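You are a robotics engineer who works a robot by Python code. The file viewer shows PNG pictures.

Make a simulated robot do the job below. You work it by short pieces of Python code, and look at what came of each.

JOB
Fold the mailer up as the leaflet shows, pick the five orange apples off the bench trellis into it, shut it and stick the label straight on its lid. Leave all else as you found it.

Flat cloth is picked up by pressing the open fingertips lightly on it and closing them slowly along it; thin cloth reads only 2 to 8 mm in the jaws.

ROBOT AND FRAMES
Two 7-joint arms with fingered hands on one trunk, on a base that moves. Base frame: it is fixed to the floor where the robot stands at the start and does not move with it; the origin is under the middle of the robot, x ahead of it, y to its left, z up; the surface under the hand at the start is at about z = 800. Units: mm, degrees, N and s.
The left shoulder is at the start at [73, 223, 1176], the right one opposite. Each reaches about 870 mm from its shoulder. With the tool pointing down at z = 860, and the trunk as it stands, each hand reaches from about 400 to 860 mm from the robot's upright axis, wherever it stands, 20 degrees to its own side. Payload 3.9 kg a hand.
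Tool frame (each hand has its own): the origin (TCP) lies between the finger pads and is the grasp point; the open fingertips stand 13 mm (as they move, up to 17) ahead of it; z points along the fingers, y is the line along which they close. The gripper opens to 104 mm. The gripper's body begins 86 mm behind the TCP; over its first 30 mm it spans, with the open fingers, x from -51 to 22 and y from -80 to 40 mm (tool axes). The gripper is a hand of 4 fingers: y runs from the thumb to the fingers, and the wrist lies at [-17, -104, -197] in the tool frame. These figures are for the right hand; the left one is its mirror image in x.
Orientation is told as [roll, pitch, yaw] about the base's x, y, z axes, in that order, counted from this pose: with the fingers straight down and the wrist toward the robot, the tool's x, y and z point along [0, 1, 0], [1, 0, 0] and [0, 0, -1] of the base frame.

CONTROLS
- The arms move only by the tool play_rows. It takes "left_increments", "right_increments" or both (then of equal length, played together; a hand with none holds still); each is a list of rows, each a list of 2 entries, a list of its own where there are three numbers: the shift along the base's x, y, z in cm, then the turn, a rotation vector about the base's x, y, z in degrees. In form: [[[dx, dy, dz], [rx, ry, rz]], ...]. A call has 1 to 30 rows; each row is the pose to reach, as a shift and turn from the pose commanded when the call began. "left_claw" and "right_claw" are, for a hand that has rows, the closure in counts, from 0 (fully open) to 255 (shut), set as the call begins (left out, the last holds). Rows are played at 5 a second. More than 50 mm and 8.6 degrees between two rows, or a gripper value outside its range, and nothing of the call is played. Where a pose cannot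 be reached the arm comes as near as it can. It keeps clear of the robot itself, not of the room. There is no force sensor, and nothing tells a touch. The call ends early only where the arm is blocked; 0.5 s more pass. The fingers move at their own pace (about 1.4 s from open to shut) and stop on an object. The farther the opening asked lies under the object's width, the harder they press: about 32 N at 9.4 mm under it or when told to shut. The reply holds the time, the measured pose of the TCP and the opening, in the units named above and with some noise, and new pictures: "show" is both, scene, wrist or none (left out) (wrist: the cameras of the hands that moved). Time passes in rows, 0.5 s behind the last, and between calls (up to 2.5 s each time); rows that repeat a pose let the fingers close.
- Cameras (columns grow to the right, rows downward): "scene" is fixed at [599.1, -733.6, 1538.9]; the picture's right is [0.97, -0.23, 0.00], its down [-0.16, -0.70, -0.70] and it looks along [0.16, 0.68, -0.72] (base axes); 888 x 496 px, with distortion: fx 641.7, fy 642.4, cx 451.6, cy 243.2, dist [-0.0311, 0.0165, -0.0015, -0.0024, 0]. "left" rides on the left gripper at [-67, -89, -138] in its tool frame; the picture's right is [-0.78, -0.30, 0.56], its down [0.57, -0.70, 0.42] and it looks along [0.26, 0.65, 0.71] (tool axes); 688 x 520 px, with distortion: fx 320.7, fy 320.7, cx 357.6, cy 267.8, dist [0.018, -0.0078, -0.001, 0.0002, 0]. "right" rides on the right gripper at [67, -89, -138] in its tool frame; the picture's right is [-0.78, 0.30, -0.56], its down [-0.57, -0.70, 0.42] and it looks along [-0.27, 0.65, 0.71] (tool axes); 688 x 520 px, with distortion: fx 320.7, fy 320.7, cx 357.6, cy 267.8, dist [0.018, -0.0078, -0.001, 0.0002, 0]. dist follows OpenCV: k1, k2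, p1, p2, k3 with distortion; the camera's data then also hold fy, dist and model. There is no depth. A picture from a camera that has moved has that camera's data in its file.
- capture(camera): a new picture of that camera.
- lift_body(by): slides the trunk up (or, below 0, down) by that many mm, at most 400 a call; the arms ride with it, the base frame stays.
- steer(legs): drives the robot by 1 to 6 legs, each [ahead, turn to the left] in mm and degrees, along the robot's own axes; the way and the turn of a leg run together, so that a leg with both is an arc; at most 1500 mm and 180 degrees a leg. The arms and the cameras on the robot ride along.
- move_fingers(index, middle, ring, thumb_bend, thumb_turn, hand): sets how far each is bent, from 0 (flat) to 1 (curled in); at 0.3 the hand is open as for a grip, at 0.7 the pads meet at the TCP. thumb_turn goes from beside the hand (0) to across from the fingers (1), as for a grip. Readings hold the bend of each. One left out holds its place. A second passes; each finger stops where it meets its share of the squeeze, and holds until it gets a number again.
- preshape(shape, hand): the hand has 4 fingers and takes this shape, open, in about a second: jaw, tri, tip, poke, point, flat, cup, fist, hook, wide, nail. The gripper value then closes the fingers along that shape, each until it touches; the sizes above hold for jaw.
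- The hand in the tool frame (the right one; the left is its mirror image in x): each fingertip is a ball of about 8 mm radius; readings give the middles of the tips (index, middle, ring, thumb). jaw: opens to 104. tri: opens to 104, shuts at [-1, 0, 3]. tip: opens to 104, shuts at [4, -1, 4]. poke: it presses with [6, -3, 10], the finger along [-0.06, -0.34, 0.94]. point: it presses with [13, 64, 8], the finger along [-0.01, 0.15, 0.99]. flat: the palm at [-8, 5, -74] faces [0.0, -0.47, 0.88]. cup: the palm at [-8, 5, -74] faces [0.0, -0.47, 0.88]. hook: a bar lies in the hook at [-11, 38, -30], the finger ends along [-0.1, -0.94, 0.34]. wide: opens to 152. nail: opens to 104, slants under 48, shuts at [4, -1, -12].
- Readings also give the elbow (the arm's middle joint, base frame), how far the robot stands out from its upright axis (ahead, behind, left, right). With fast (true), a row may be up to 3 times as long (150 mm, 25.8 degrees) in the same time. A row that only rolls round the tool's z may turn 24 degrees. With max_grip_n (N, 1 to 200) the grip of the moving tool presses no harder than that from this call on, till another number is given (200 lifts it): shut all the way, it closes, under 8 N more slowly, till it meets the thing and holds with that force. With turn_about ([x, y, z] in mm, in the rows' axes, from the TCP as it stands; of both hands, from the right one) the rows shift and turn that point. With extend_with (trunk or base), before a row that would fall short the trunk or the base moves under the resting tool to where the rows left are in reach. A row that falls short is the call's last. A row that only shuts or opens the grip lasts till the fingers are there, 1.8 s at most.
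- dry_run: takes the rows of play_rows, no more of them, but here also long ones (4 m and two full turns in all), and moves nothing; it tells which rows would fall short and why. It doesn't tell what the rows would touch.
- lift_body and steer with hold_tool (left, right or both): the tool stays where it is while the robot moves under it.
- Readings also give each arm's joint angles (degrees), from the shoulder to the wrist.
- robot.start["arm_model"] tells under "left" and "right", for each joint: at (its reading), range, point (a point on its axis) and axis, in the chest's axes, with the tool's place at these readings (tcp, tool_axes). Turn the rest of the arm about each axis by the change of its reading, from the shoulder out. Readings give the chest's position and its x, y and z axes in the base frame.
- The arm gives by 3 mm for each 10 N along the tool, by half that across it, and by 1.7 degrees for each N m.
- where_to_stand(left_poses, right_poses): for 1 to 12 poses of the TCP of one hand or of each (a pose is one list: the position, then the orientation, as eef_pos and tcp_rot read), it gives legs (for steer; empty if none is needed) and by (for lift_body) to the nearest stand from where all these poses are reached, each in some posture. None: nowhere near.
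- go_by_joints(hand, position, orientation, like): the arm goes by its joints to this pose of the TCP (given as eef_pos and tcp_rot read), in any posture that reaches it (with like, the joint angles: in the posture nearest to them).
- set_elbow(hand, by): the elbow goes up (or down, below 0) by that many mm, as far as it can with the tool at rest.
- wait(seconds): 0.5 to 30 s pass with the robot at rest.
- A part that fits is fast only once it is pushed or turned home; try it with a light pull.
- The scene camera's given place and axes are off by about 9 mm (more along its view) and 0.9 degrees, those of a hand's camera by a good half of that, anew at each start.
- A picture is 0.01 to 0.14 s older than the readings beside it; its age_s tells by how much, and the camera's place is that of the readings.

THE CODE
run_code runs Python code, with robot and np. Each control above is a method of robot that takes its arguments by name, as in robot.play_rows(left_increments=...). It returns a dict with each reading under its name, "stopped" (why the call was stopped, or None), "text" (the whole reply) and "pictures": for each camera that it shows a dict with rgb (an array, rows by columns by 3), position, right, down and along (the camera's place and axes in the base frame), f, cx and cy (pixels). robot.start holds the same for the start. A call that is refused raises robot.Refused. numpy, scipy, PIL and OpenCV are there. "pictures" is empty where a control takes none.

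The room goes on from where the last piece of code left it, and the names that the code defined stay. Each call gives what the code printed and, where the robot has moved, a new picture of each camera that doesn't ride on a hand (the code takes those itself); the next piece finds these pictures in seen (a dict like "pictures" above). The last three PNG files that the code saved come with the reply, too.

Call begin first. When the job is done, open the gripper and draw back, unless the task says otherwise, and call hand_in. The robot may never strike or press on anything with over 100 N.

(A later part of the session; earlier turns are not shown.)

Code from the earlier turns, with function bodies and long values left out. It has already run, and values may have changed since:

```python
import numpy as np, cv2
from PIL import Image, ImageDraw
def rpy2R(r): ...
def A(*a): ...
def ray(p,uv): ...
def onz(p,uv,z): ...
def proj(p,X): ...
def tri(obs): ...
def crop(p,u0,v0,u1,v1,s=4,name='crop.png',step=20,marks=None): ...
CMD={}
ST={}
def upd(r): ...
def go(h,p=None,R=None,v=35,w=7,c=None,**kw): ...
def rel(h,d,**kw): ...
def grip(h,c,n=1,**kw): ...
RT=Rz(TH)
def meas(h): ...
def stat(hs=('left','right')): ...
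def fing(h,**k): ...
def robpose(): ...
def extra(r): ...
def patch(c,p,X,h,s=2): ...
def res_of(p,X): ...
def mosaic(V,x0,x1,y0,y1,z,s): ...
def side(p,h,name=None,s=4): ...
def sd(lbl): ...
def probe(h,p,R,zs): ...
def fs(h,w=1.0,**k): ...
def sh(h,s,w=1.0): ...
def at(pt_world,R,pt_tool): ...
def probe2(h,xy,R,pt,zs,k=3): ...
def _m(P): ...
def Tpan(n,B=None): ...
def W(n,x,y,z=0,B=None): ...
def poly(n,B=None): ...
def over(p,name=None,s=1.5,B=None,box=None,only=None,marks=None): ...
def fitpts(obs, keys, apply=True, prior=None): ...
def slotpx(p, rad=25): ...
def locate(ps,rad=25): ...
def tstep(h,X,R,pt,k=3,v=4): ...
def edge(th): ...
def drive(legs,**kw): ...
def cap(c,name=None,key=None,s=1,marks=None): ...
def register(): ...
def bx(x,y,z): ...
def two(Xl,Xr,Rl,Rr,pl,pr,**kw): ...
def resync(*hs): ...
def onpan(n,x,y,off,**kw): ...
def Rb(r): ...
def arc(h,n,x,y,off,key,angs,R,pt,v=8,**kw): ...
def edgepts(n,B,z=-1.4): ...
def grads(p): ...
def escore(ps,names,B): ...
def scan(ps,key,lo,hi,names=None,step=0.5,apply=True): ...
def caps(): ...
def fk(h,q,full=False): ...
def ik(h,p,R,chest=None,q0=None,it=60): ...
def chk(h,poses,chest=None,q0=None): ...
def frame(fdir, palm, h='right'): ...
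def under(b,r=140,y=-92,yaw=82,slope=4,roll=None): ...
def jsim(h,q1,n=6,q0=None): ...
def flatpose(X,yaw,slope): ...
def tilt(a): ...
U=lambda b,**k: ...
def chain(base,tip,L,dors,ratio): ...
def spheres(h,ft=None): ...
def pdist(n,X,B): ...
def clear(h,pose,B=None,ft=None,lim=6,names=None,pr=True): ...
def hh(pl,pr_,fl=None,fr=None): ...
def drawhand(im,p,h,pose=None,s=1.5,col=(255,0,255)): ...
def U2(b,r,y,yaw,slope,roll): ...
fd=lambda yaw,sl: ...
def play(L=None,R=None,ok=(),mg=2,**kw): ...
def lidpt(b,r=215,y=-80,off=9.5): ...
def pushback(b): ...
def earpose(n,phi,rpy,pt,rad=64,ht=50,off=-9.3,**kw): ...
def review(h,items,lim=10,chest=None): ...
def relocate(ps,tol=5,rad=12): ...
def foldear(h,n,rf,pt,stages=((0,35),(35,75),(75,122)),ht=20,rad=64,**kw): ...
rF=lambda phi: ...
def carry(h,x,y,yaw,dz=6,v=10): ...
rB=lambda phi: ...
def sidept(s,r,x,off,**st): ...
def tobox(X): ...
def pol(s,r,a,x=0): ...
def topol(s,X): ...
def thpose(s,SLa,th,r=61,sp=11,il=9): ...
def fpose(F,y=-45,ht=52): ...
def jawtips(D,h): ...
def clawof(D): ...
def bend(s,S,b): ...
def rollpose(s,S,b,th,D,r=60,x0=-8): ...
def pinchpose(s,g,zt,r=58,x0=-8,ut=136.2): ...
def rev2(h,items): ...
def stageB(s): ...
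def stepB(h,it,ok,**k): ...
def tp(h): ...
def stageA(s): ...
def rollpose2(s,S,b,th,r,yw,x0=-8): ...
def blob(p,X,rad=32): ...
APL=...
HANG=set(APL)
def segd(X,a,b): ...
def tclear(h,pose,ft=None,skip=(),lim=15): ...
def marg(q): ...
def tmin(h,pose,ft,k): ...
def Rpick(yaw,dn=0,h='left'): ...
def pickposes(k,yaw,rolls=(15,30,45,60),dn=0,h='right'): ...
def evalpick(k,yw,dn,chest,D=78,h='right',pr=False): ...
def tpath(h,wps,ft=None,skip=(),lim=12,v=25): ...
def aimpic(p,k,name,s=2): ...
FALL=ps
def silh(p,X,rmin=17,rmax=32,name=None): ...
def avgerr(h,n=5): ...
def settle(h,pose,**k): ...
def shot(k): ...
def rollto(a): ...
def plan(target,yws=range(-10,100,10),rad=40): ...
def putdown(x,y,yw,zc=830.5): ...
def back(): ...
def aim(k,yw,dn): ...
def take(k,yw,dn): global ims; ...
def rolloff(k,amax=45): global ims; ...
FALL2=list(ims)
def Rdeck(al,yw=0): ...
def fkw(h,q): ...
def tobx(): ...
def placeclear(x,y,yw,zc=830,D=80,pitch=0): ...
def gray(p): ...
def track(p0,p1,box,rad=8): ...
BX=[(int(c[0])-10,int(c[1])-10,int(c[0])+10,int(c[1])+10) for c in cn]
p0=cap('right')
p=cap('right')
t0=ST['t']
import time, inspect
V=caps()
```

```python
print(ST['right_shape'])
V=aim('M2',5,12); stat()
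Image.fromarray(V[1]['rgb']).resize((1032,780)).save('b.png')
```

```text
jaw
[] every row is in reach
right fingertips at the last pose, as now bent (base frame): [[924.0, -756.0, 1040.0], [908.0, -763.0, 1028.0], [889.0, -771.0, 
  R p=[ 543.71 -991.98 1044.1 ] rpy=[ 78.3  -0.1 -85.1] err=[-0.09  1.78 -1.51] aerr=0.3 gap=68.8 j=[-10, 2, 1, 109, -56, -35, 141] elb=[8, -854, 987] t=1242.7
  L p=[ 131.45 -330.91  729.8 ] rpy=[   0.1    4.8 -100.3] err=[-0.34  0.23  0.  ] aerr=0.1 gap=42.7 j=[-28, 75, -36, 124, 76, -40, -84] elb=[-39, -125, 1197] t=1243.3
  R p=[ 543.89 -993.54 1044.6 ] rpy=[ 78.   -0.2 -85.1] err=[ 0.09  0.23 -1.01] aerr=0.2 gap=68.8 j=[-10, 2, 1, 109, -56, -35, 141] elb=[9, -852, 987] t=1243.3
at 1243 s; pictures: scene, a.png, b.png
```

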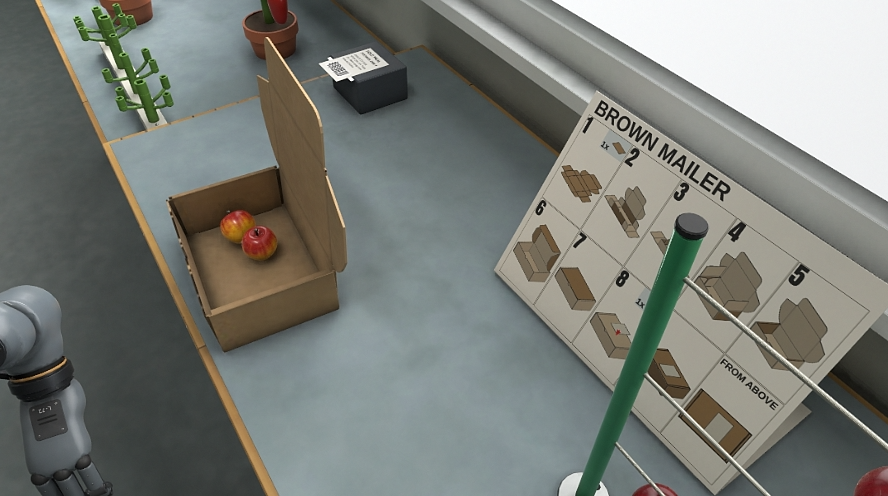

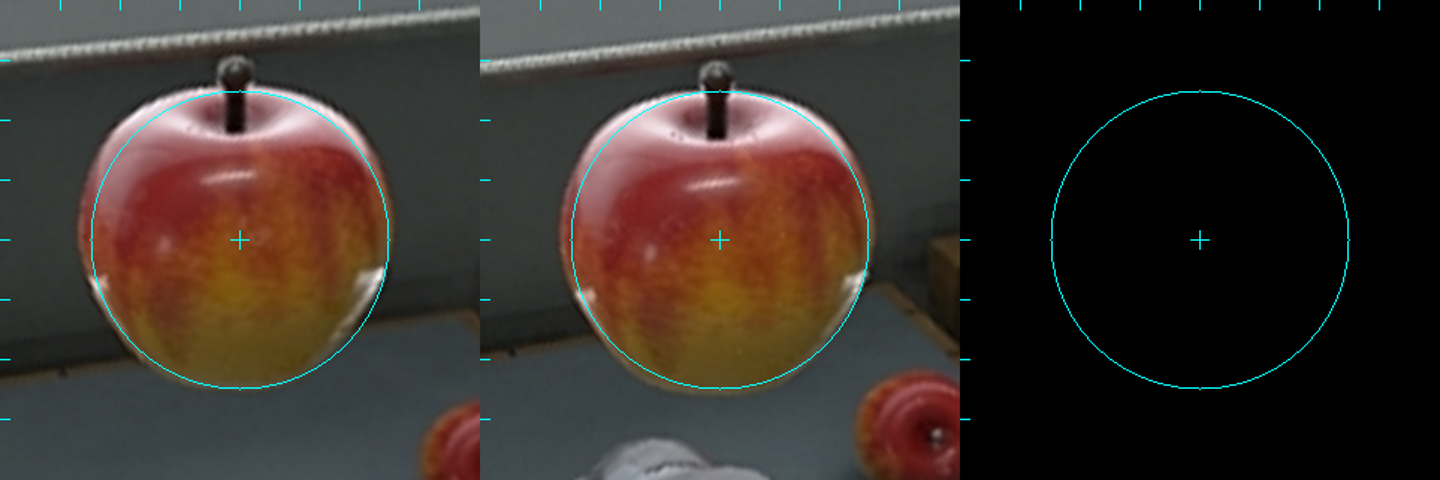

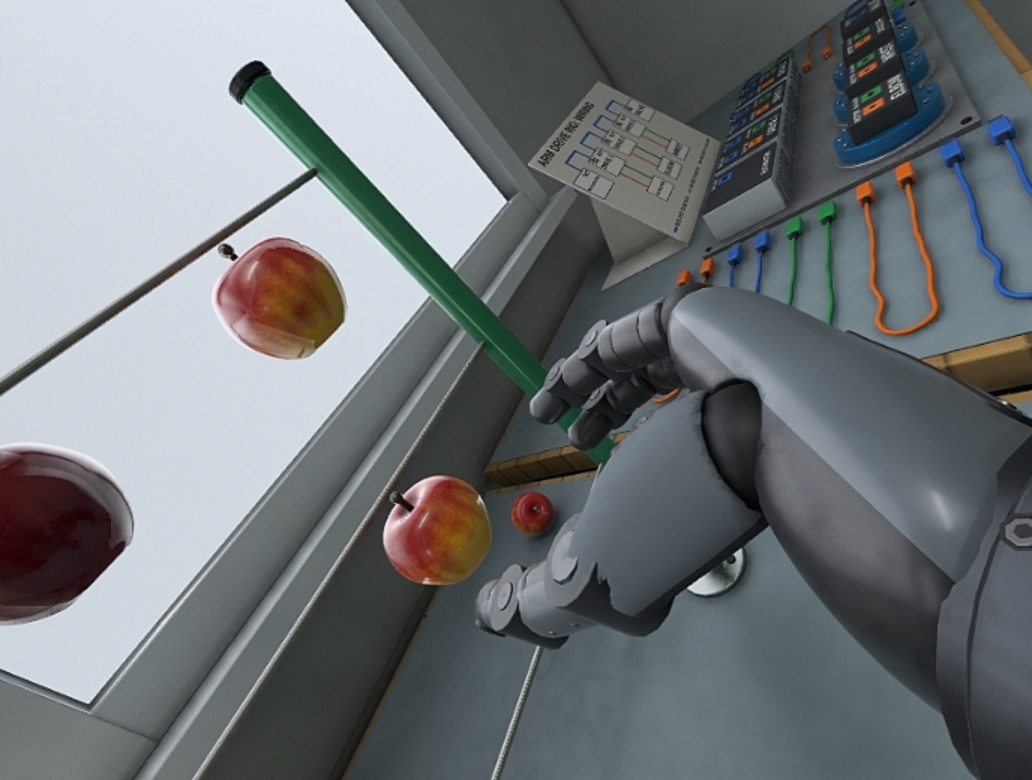

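```python
APL['M2']=APL['M2']+A(0,0.6,0)
pre,g,ro=pickposes('M2',5,dn=12)
go('right',*g,v=8); upd(robot.wait(seconds=.8)); ims=[]
p=shot('M2')
def totool(h,X):
    m=meas(h); return (X-m[0])@m[1]
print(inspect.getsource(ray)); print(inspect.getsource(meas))
Image.fromarray(np.hstack([ims[0],cv2.resize(silh(p,APL['M2']),(520,520))])).save('a.png')
Image.fromarray(p['rgb']).resize((1032,780)).save('b.png')
```

```text
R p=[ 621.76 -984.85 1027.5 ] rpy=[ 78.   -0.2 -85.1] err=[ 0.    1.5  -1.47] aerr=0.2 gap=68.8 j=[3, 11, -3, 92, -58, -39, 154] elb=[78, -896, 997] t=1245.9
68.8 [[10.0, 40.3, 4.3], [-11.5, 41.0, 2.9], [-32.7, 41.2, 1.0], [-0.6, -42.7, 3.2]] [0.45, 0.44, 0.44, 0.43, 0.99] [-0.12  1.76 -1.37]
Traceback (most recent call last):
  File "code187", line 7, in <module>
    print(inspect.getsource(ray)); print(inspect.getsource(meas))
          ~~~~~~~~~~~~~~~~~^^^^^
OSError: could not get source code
at 1247 s; pictures: scene
```

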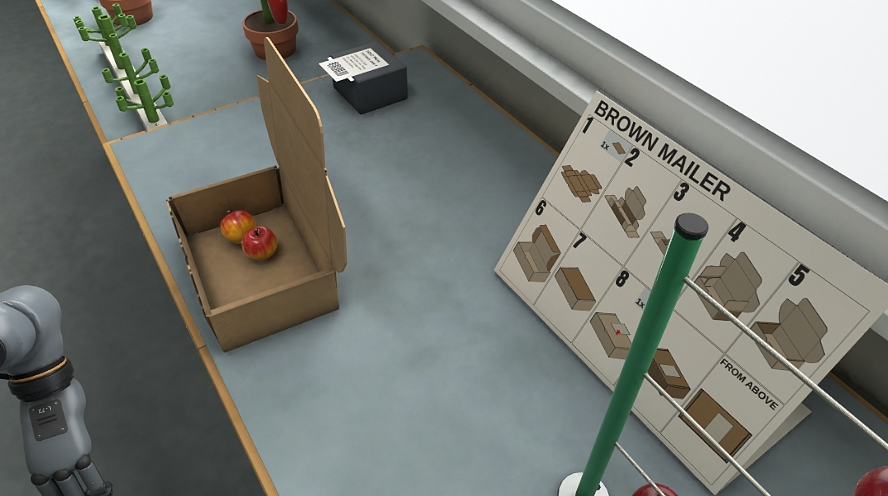

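```python
Image.fromarray(np.hstack([ims[0],cv2.resize(silh(p,APL['M2']),(520,520))])).save('a.png')
Image.fromarray(p['rgb']).resize((1032,780)).save('b.png')
print(ray(p,(330.25,298)))
print(totool('right',APL['M2']),totool('right',p['position']), proj(p,APL['M2']+A(0,0,29.5)))
print(ST.keys())
```

```text
[ 0.77 -0.49 -0.41]
[ 9.33  2.79 -0.32] [  70.5   -93.09 -143.02] [[313.86 286.14]]
dict_keys(['stopped', 'text', 't', 'left_eef_pos', 'left_tcp_rot', 'left_finger_gap', 'left_shape', 'left_bend', 'left_fingertips', 'left_joint angles', 'left_elbow', 'right_eef_pos', 'right_tcp_rot', 'right_finger_gap', 'right_shape', 'right_bend', 'right_fingertips', 'right_joint angles', 'right_elbow', 'trunk travel left (down, up)', 'robot x, y, heading', 'stands out', 'chest position', 'chest axes', 'arm_model', "right joints allow a turn about the tool's z of", 'taken', "left joints allow a turn about the tool's z of", 'left hand out of reach, approached as far as the arm can', 'right hand out of reach, approached as far as the arm can'])
at 1247 s; pictures: a.png, b.png
```

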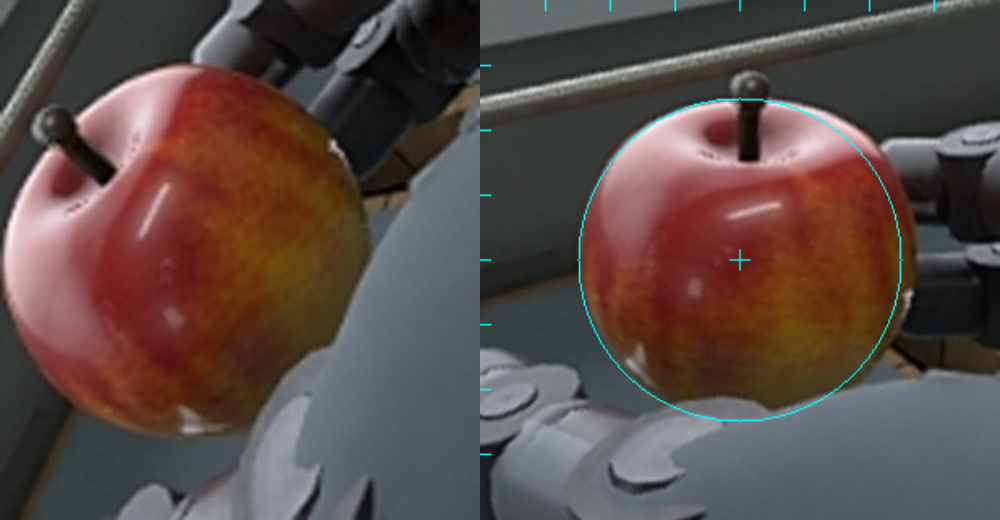

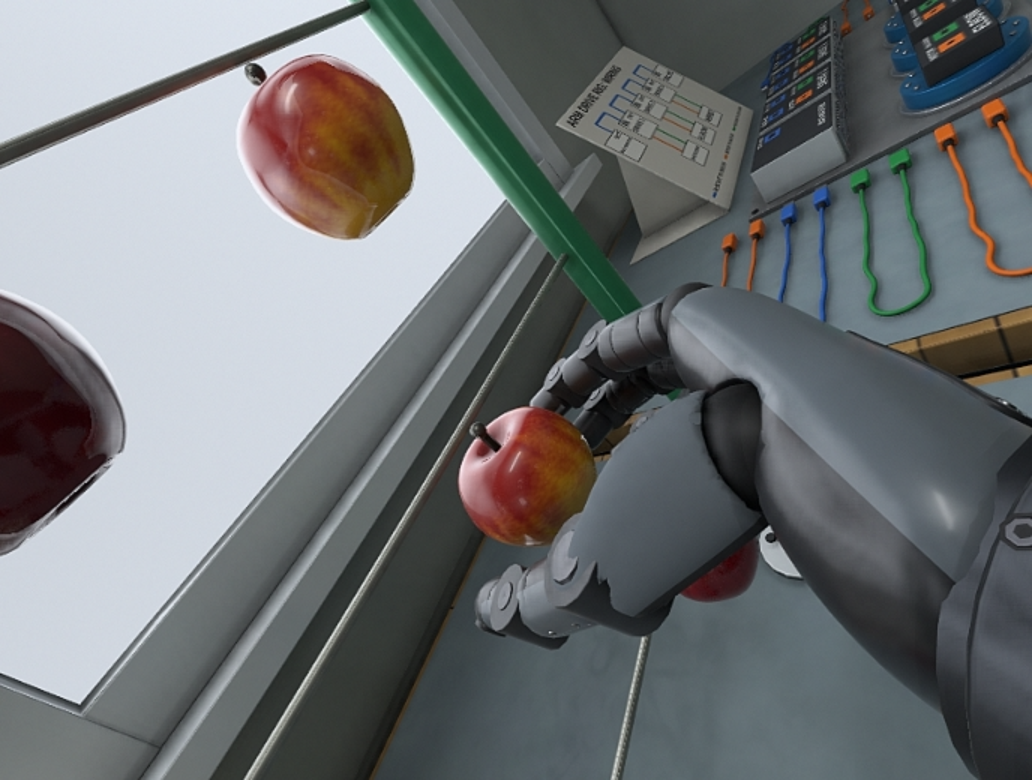

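```python
m=meas('right'); o=totool('right',p['position'])
for uv in ((330.25,298),(318,286.25)):
    r=ray(p,uv)@m[1]
    print(uv,[np.round(o+r*(z-o[2])/r[2],1) for z in (0,-3,-6,-9,-12)])
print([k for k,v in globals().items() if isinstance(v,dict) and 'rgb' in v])
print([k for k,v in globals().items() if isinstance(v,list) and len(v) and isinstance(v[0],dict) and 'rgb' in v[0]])
for i in range(3):
    upd(robot.wait(seconds=.5)); print(meas('right')[0]-CMD['right'][0], ST['right_joint angles'])
```

```text
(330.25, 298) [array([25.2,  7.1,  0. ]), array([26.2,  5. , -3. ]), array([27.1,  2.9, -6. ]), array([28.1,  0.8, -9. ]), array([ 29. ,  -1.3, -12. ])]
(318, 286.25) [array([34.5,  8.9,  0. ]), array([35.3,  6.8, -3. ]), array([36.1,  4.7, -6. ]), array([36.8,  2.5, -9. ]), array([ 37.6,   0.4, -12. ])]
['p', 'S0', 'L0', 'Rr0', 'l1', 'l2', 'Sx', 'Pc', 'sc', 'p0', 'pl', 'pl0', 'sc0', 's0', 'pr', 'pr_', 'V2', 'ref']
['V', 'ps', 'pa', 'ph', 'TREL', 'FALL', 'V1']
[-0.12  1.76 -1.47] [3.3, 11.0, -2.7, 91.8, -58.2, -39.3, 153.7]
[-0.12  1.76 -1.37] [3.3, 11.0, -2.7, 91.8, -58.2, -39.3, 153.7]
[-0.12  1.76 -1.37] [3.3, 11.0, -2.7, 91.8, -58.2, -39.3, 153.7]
at 1248 s; pictures: scene
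```

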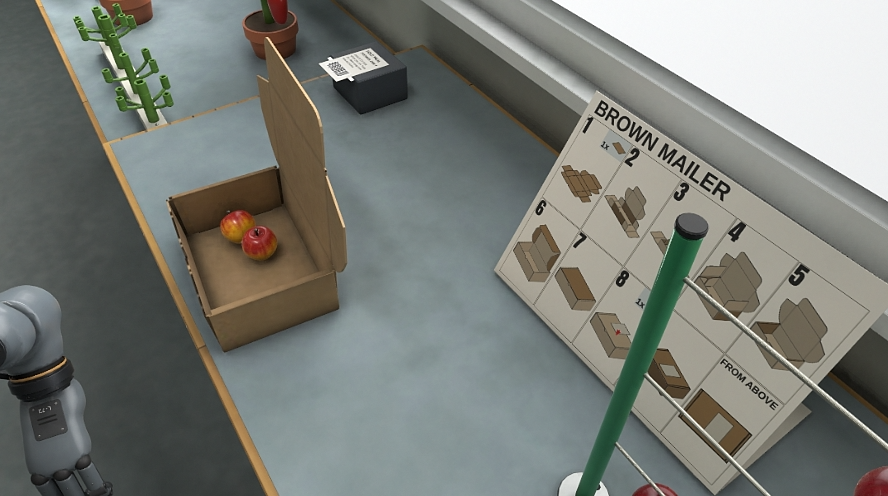

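```python
import linecache
ks=sorted([k for k in linecache.cache if k.startswith('code')],key=lambda s:int(s[4:]) if s[4:].isdigit() else 0)
print(len(FALL2))
Image.fromarray(np.hstack(FALL2[:3]+[ims[0]])).save('a.png')
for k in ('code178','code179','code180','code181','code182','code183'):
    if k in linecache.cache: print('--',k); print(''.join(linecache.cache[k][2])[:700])
```

```text
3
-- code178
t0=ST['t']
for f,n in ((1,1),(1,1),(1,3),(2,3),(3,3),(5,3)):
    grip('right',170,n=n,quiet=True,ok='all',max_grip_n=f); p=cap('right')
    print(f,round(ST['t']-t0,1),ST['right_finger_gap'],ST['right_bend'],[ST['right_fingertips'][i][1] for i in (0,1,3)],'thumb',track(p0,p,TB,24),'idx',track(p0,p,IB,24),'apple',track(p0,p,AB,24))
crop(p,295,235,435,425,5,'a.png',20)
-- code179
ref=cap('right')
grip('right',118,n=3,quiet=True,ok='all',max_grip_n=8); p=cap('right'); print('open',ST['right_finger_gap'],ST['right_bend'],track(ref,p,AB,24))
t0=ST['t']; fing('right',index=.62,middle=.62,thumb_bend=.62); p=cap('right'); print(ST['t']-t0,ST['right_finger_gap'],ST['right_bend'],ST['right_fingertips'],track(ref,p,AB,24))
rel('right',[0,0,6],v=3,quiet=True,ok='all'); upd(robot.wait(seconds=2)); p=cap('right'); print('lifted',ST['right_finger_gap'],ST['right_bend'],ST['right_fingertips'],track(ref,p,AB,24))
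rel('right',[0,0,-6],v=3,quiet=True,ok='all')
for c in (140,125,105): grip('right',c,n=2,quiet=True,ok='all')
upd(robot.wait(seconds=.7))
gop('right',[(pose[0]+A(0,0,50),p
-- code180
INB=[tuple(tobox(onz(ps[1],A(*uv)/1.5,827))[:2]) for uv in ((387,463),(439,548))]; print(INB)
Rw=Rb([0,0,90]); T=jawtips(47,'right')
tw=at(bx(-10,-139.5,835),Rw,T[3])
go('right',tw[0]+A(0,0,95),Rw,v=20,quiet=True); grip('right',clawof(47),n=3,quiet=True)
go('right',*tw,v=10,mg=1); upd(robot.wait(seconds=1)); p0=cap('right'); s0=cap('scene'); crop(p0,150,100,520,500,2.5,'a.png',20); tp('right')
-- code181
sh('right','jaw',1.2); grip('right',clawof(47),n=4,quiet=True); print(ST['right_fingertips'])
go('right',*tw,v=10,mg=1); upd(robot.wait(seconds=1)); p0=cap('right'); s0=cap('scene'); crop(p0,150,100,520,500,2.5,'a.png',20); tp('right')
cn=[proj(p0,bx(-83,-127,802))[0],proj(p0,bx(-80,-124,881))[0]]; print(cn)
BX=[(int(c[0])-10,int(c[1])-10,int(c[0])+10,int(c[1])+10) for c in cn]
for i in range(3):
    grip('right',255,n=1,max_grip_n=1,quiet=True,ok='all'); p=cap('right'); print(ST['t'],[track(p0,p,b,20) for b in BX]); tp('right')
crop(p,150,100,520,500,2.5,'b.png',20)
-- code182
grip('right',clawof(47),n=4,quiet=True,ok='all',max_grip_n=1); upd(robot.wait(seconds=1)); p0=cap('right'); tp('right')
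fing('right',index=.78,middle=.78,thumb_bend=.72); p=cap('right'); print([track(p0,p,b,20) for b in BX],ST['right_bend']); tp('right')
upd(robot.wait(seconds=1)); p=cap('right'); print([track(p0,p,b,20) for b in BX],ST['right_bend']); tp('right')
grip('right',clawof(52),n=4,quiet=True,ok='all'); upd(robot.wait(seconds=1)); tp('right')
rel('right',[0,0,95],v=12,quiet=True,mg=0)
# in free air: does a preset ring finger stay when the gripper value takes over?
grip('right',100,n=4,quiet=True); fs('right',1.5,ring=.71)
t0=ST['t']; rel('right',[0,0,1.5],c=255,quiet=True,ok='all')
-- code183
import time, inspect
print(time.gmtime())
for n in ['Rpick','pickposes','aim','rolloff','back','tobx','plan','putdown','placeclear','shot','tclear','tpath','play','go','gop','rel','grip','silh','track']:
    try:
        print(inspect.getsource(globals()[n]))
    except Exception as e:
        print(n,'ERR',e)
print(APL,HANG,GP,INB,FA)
at 1248 s; pictures: a.png
```

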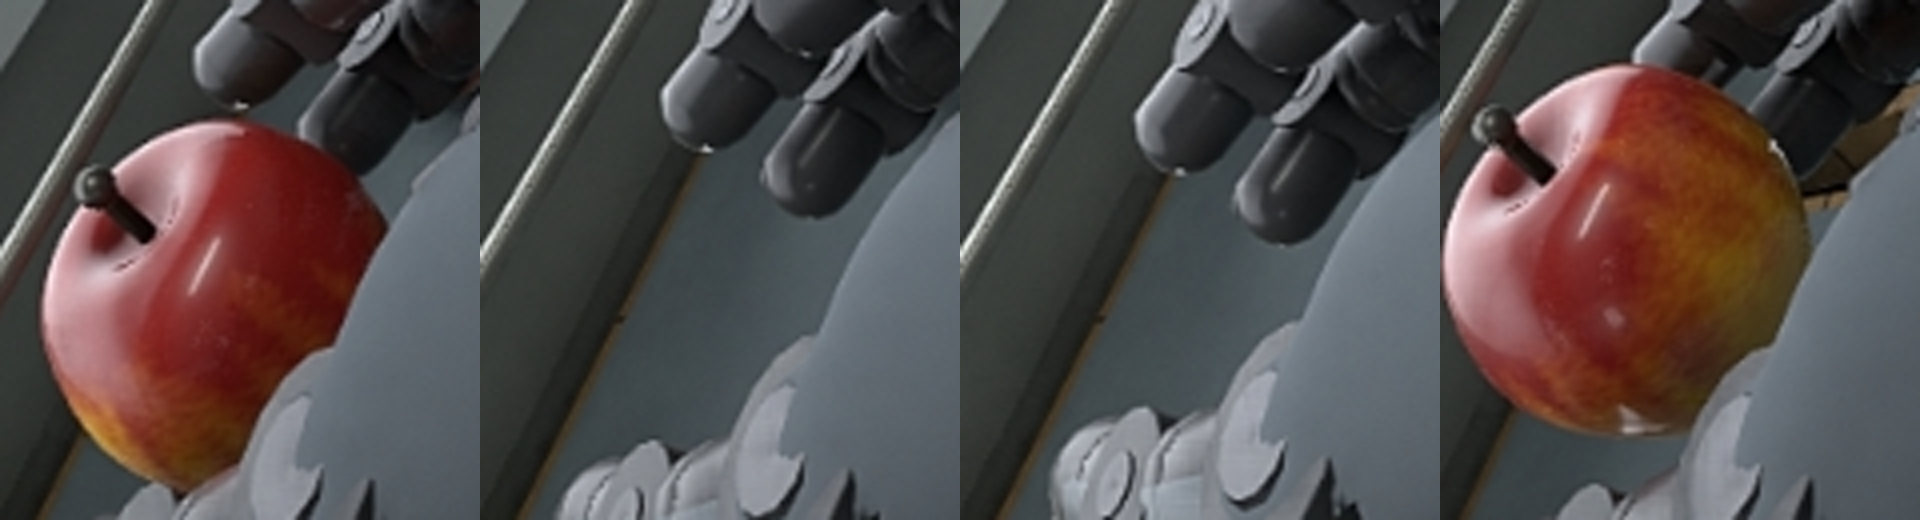

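```python
rel('right',g[1][:,1]*2.0,v=2,quiet=True); upd(robot.wait(seconds=1)); ims=[]
p1=shot('M2'); KB=(310,278,326,296); d=track(p,p1,KB,10); print(d)
def knob(pic,uv,zs=(-5,-6.4,-8)):
    m=meas('right'); o=totool('right',pic['position']); r=ray(pic,uv)@m[1]
    print([np.round(o+r*(z-o[2])/r[2],1) for z in zs], 'apple by pose',totool('right',APL[KK]))
KK='M2'; knob(p1,A(318,286.25)+d[:2])
Image.fromarray(ims[0]).save('a.png')
```

```text
68.8 [[10.0, 40.3, 4.3], [-11.5, 41.0, 2.9], [-32.7, 41.2, 1.0], [-0.6, -42.7, 3.2]] [0.45, 0.44, 0.44, 0.43, 0.99] [-0.04  0.04 -1.47]
[-2.05  2.95  1.  ]
[array([36.4,  0.4, -5. ]), array([36.8, -0.6, -6.4]), array([37.2, -1.7, -8. ])] apple by pose [ 9.45 -0.92 -0.27]
at 1250 s; pictures: scene, a.png
```

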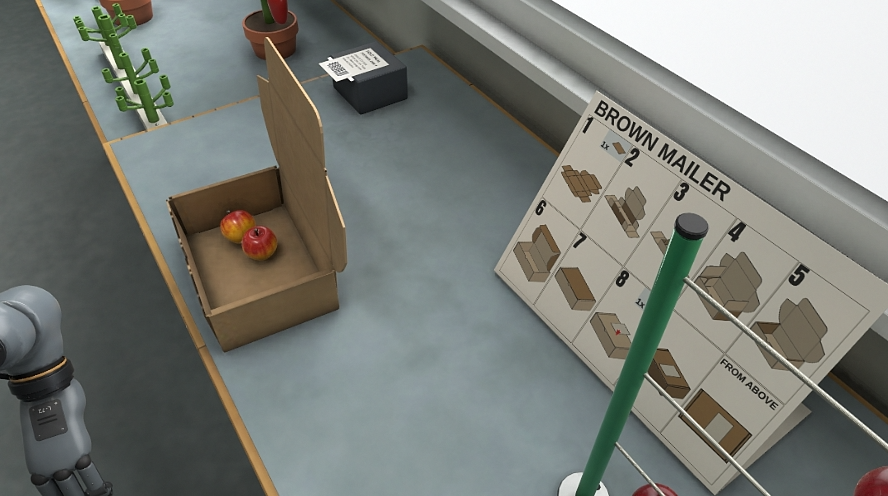

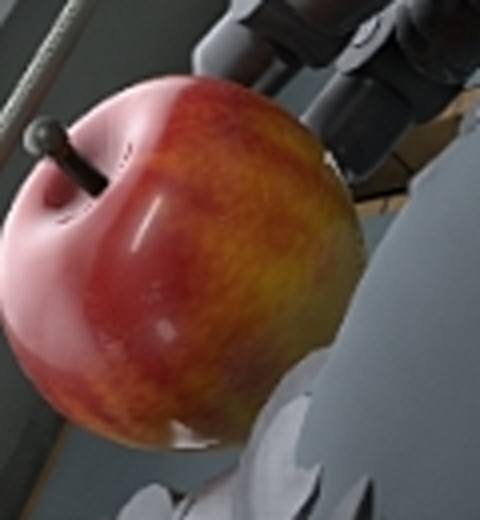

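```python
m=meas('right'); print(totool('right',p1['position']), p1['along']@m[1], p1['right']@m[1])
print(p1.keys()); 
for q in (p,p1):
    st=q['st']; P=RT.T@np.array(st['right_eef_pos']); Rr=RT.T@rpy2R(st['right_tcp_rot']); print(P,(q['position']-P)@Rr,q['along']@Rr*100,q['right']@Rr*100,st['right_tcp_rot'])
    print((ray(q,(318,286.25))@Rr)*100)
```

```text
[  70.67  -95.91 -143.19] [-0.26  0.65  0.71] [-0.78  0.29 -0.56]
dict_keys(['position', 'right', 'down', 'along', 'f', 'cx', 'cy', 'fy', 'dist', 'model', 'age_s', 'rgb', 'st', 'cam'])
[ 621.64 -984.59 1027.6 ] [  70.5   -93.09 -143.02] [-26.52  65.08  71.14] [-77.59  29.4  -55.82] [78.0, -0.2, -65.1]
[-20.05  56.9   79.75]
[ 621.89 -988.3  1027.5 ] [  70.67  -95.91 -143.19] [-26.42  65.09  71.17] [-77.69  29.36 -55.69] [78.0, -0.2, -65.1]
[-19.93  56.91  79.77]
at 1250 s; pictures: none, as the robot has not moved
```

```python
rel('right',g[1][:,1]*-0.5,v=2,quiet=True,max_grip_n=1); upd(robot.wait(seconds=1)); ims=[]
p2=shot('M2'); print(track(p,p2,KB,10))
grip('right',255,n=3,max_grip_n=1,quiet=True); p3=shot('M2'); print(ST['t'],track(p,p3,KB,10))
upd(robot.wait(seconds=1)); p3=shot('M2'); print(track(p,p3,KB,10))
Image.fromarray(np.hstack(ims)).save('a.png')
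```

```text
68.8 [[10.0, 40.3, 4.3], [-11.5, 41.0, 2.9], [-32.7, 41.2, 1.0], [-0.6, -42.7, 3.2]] [0.45, 0.44, 0.44, 0.43, 0.99] [-0.   -0.46 -1.47]
[-2.05  2.94  1.  ]
29.7 [[8.6, 23.2, 3.9], [-11.6, 16.0, 3.0], [-31.3, 13.0, 1.2], [-0.2, -24.8, 2.5]] [0.58, 0.64, 0.66, 0.57, 1.0] [-0.   -0.46 -1.47]
1253.5 [ 5.74 -7.33  0.26]
3.4 [[8.1, 11.3, 3.7], [-10.3, 3.9, 3.9], [-30.2, 3.6, -0.3], [-0.7, -9.9, 2.7]] [0.67, 0.71, 0.71, 0.68, 1.0] [-0.   -0.46 -1.47]
[ 6.73 -6.74  0.33]
at 1255 s; pictures: scene, a.png
```

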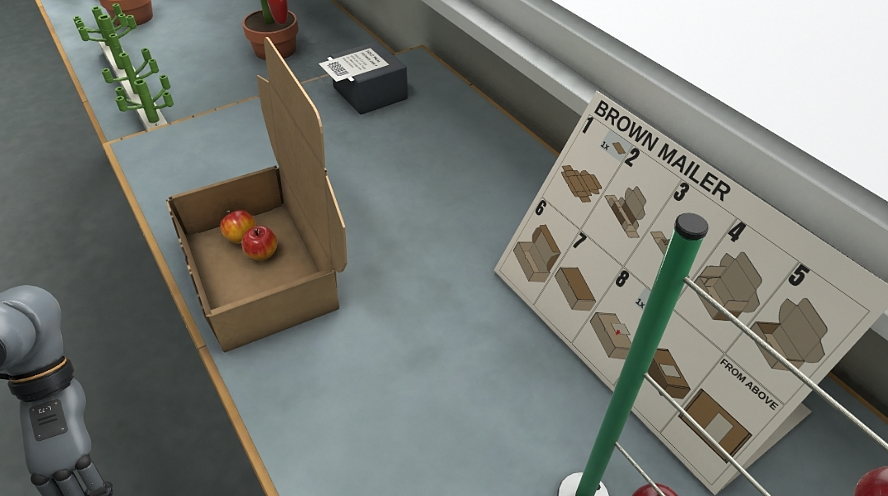

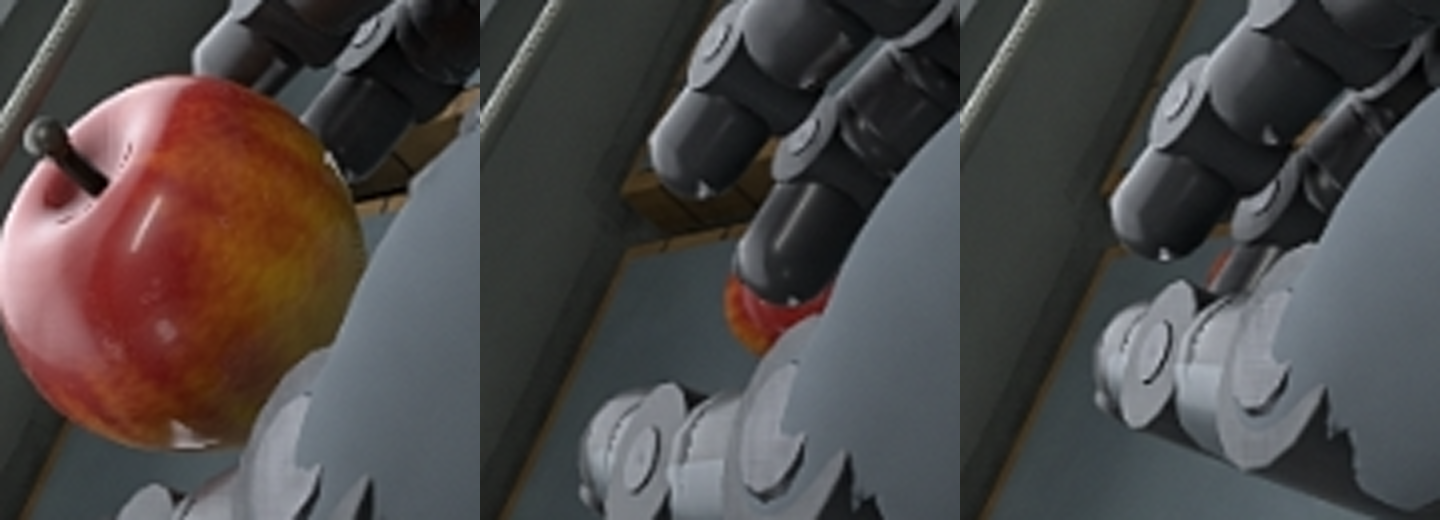

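```python
HANG.discard('M2'); FALL3=list(ims)
Image.fromarray(p3['rgb']).resize((1032,780)).save('b.png')
go('right',pre[0]-pre[1][:,2]*30,pre[1],v=15,max_grip_n=200,c=92,quiet=True)
V=(A(440,-1030,1050),rpy2R([0,-25,-15])); print(tpath('right',[V],lim=20)); go('right',*V,v=25)
ps=caps(); crop(ps[0],0,0,688,520,1.5,'a.png',50); crop(ps[1],0,0,688,520,1.5,'c.png',50)
```

```text
[]
  R p=[  440.67 -1029.19  1049.4 ] rpy=[  0.2 -25.3 -14.7] err=[ 0.67  0.81 -0.6 ] aerr=0.5 gap=64.9 j=[-47, 81, 14, 133, -5, -40, 91] elb=[-54, -1122, 1265] t=1261.1
at 1261 s; pictures: scene, b.png, a.png, c.png
```

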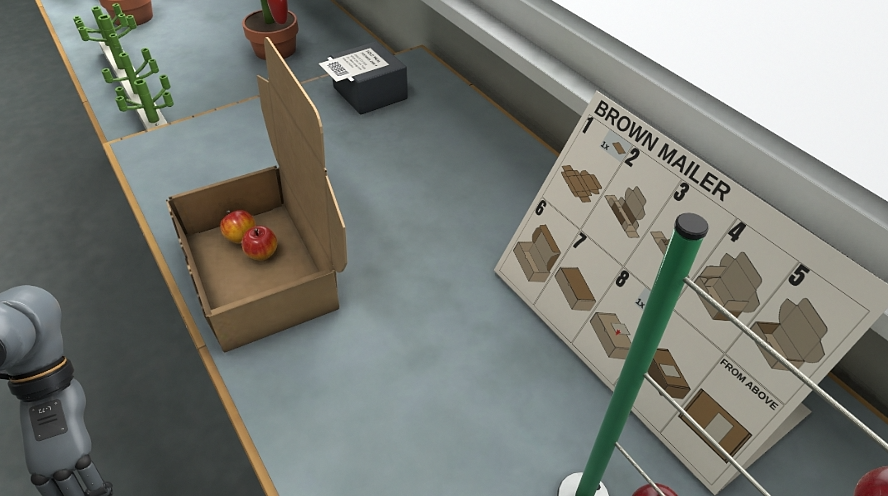

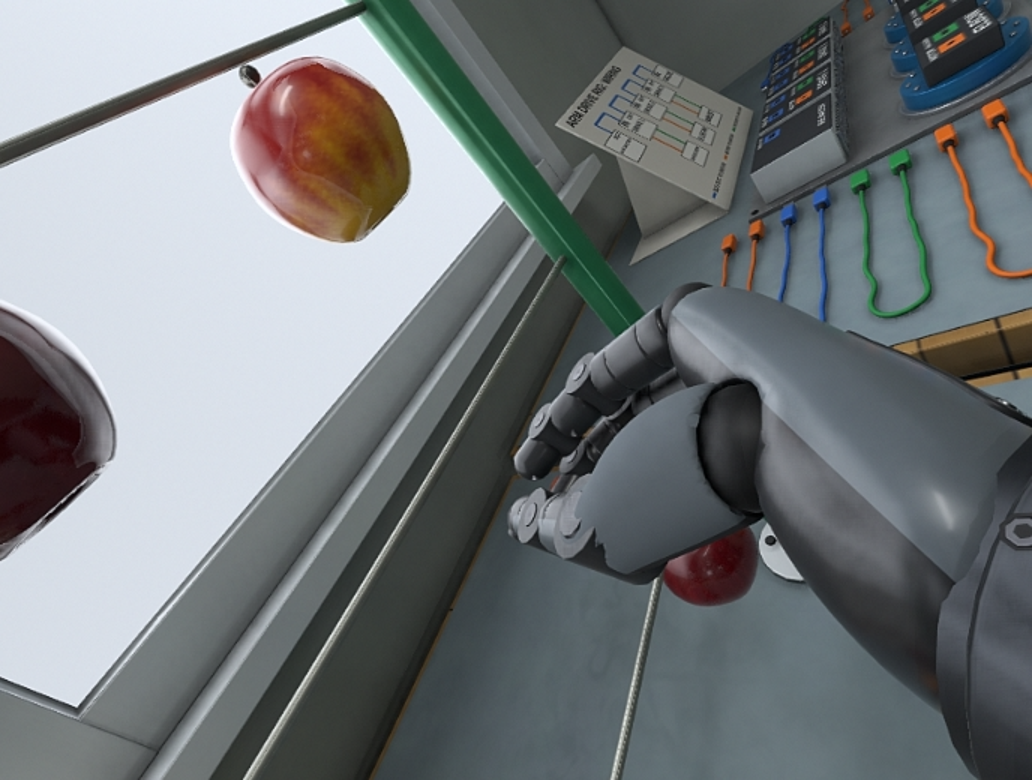

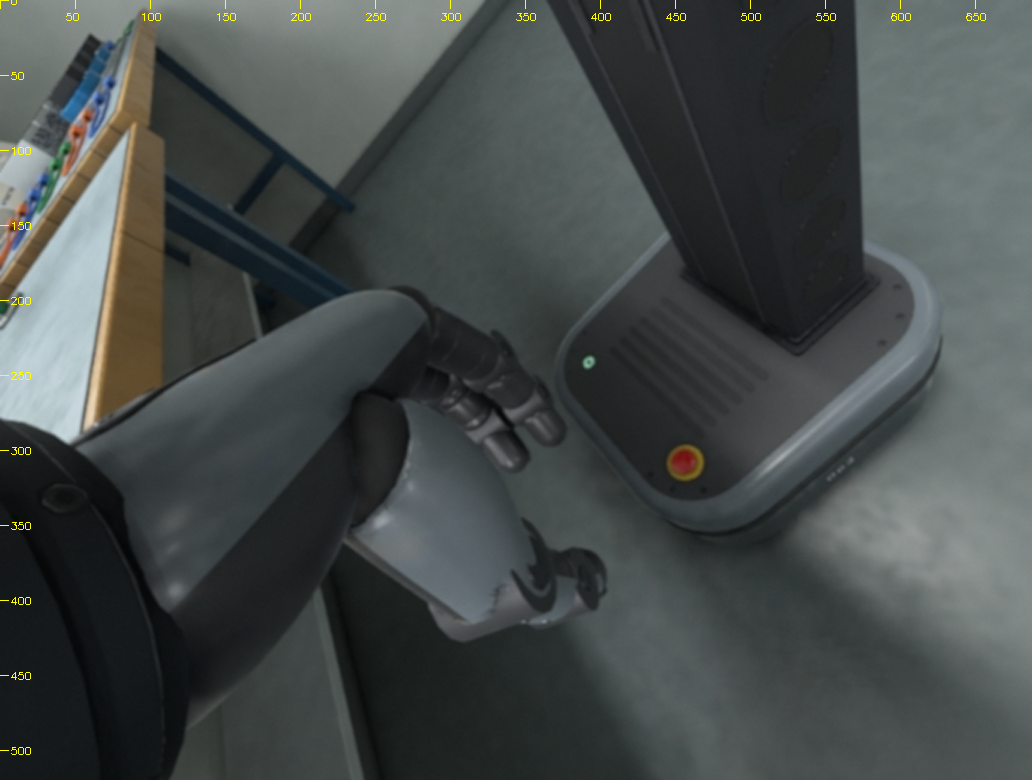

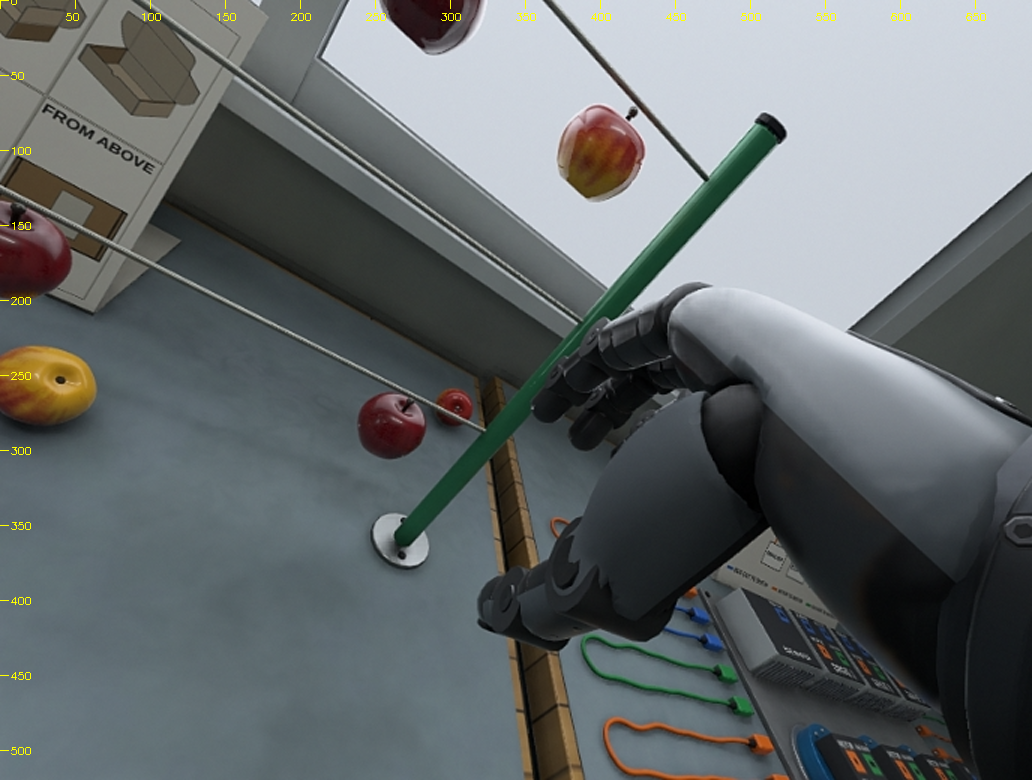

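```python
print(onz(ps[1],A(42,385)/1.5,825), onz(ps[1],A(454,407)/1.5,825))
V=(A(420,-900,1020),rpy2R([0,-10,10])); print(tpath('right',[V],lim=20)); go('right',*V,v=25)
ps=caps(); crop(ps[1],0,0,688,520,1.5,'c.png',50)
```

```text
[ 630.32 -827.52  825.  ] [  848.55 -1155.63   825.  ]
[]
  R p=[ 419.28 -899.98 1020.1 ] rpy=[ -0.1 -10.2   9.9] err=[-0.72  0.02  0.1 ] aerr=0.3 gap=64.9 j=[-44, 105, 10, 138, 12, -30, 86] elb=[32, -1127, 1345] t=1262.9
at 1263 s; pictures: scene, c.png
```

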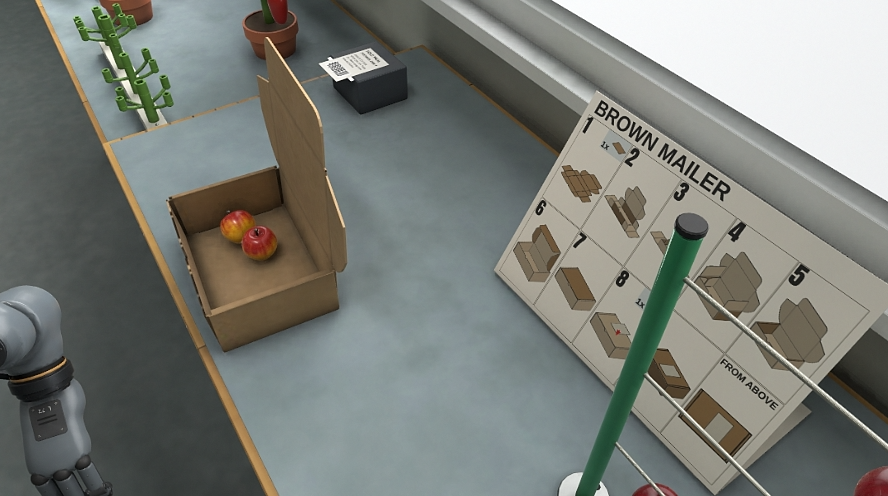

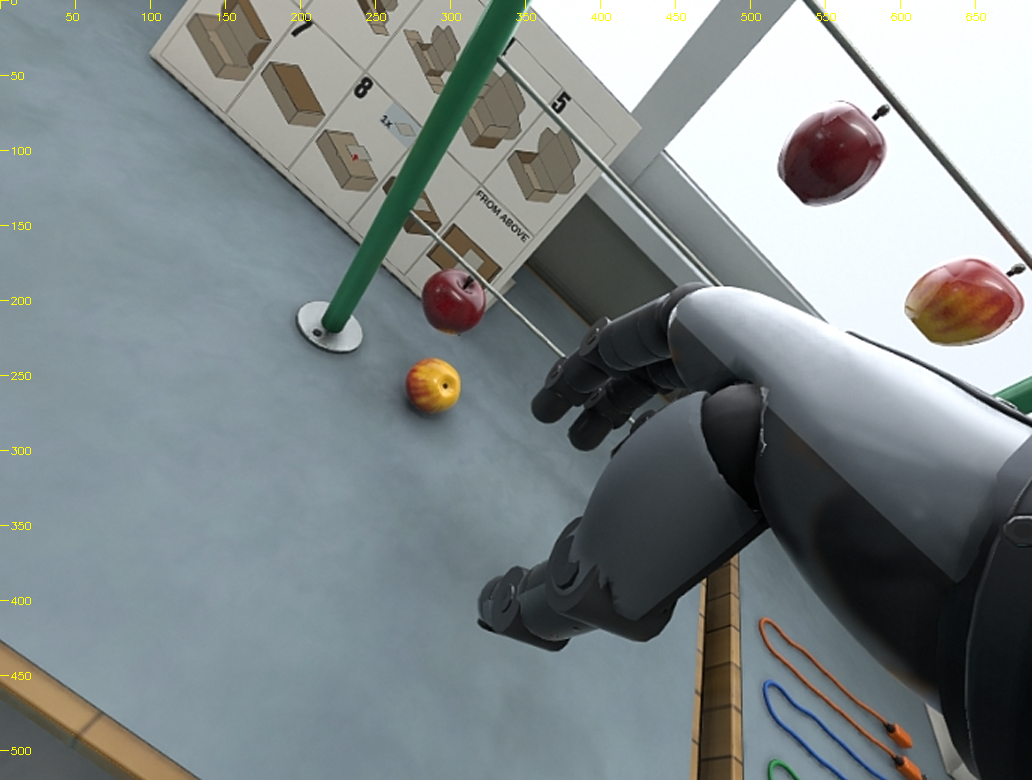

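```python
M2F=tri([ps[1],FALL[0]][:1]*1+[ps[1]],[A(432,386)/1.5]*2) if False else onz(ps[1],A(432,386)/1.5,825); print(M2F)
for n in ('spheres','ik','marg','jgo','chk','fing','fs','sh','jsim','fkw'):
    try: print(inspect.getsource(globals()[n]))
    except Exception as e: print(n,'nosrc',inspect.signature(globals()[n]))
am=robot.start['arm_model']['right']; print(am)
C,r,nm=spheres('right'); 
for c_,r_,n_ in zip(C,r,nm): print(n_,np.round(c_),r_,end='; ')
```

```text
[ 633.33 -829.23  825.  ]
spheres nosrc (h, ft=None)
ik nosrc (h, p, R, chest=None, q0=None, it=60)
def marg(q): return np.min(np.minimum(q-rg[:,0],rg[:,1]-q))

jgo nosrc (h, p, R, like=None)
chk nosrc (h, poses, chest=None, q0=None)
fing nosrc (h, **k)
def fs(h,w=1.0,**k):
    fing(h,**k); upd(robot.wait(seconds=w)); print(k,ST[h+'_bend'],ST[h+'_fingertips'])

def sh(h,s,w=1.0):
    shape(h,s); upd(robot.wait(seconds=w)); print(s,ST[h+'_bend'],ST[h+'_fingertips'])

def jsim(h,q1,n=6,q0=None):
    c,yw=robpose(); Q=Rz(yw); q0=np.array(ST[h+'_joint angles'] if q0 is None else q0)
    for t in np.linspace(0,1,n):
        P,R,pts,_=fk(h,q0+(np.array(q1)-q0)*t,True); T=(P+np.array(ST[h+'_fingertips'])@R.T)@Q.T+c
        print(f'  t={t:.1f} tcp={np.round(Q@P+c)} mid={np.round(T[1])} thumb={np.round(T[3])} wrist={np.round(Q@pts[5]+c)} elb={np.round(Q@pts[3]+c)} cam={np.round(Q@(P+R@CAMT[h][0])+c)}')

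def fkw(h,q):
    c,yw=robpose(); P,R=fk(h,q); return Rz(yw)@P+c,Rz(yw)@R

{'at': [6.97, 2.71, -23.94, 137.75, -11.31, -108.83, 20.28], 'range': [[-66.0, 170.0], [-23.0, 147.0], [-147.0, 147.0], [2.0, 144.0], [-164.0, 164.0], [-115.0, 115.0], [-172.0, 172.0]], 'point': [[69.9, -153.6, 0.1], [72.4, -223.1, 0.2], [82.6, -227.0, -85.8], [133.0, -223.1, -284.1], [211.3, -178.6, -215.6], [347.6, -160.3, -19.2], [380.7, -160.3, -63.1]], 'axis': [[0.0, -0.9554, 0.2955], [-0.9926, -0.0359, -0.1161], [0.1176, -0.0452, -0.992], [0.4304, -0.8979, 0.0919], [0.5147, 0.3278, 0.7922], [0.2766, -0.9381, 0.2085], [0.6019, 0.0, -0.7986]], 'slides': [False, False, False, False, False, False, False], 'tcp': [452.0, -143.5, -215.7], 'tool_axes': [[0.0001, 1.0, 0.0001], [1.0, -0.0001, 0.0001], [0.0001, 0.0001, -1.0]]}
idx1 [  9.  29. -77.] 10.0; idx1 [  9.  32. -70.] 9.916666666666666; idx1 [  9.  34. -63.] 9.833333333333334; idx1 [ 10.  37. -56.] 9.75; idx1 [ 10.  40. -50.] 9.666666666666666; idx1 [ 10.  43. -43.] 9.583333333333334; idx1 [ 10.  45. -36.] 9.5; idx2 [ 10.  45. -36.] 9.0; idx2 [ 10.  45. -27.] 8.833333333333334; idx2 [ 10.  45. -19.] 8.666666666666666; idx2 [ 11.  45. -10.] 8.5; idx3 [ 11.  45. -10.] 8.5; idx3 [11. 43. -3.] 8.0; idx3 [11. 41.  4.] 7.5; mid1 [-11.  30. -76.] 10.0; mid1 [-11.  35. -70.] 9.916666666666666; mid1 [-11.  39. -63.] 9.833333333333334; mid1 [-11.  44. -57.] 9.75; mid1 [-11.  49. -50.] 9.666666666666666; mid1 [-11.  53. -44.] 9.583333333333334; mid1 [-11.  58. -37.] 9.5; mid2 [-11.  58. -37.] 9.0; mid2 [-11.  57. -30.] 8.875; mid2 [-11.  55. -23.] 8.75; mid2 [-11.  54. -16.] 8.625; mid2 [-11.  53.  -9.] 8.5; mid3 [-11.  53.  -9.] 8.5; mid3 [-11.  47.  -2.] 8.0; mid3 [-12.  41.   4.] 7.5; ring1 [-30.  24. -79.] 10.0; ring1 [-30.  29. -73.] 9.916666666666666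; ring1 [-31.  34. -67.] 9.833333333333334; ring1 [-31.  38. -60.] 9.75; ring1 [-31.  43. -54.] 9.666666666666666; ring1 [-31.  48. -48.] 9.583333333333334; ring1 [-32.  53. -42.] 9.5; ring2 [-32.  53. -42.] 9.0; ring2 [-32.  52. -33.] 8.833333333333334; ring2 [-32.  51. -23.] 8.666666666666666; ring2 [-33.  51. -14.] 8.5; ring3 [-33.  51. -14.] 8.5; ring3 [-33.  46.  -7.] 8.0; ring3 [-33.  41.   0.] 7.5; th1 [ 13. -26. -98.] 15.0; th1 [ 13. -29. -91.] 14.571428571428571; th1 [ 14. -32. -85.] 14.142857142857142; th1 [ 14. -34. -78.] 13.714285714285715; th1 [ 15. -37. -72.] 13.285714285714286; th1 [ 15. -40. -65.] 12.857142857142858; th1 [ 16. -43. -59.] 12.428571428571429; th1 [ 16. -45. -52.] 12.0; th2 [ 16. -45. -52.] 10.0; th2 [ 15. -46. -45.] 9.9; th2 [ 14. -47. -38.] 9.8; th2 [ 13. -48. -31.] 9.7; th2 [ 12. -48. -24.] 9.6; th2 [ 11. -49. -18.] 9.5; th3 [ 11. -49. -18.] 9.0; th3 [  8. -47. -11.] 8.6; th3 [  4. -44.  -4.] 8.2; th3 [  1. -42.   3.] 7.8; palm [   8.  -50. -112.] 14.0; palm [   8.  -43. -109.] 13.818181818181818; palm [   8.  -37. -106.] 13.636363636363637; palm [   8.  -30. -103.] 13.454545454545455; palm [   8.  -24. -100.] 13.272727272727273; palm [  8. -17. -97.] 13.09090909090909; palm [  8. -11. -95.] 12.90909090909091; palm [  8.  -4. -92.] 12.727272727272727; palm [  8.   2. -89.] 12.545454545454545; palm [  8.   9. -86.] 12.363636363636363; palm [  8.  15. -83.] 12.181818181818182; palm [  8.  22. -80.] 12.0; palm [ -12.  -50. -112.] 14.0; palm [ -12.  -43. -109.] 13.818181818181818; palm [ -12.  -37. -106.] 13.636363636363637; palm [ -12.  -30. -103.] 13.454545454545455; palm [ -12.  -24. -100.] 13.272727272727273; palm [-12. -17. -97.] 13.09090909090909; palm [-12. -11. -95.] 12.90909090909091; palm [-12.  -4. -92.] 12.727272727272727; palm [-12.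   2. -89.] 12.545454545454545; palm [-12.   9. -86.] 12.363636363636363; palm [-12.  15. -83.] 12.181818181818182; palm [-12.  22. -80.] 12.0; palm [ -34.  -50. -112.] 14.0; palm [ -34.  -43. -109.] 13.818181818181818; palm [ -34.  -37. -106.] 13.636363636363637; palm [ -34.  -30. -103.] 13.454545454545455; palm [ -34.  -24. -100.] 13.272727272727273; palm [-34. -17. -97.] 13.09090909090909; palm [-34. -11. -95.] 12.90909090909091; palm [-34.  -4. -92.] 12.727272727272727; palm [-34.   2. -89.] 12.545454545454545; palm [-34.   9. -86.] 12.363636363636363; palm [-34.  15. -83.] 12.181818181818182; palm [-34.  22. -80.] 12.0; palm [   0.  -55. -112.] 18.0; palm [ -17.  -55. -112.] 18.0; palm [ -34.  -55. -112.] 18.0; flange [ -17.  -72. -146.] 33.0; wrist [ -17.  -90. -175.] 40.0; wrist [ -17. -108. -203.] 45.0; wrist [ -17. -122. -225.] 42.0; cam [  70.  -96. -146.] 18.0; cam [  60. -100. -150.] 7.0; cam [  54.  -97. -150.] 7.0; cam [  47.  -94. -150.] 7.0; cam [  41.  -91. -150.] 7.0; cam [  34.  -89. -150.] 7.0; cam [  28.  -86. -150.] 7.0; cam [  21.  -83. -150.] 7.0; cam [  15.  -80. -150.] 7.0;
at 1263 s; pictures: none, as the robot has not moved
```

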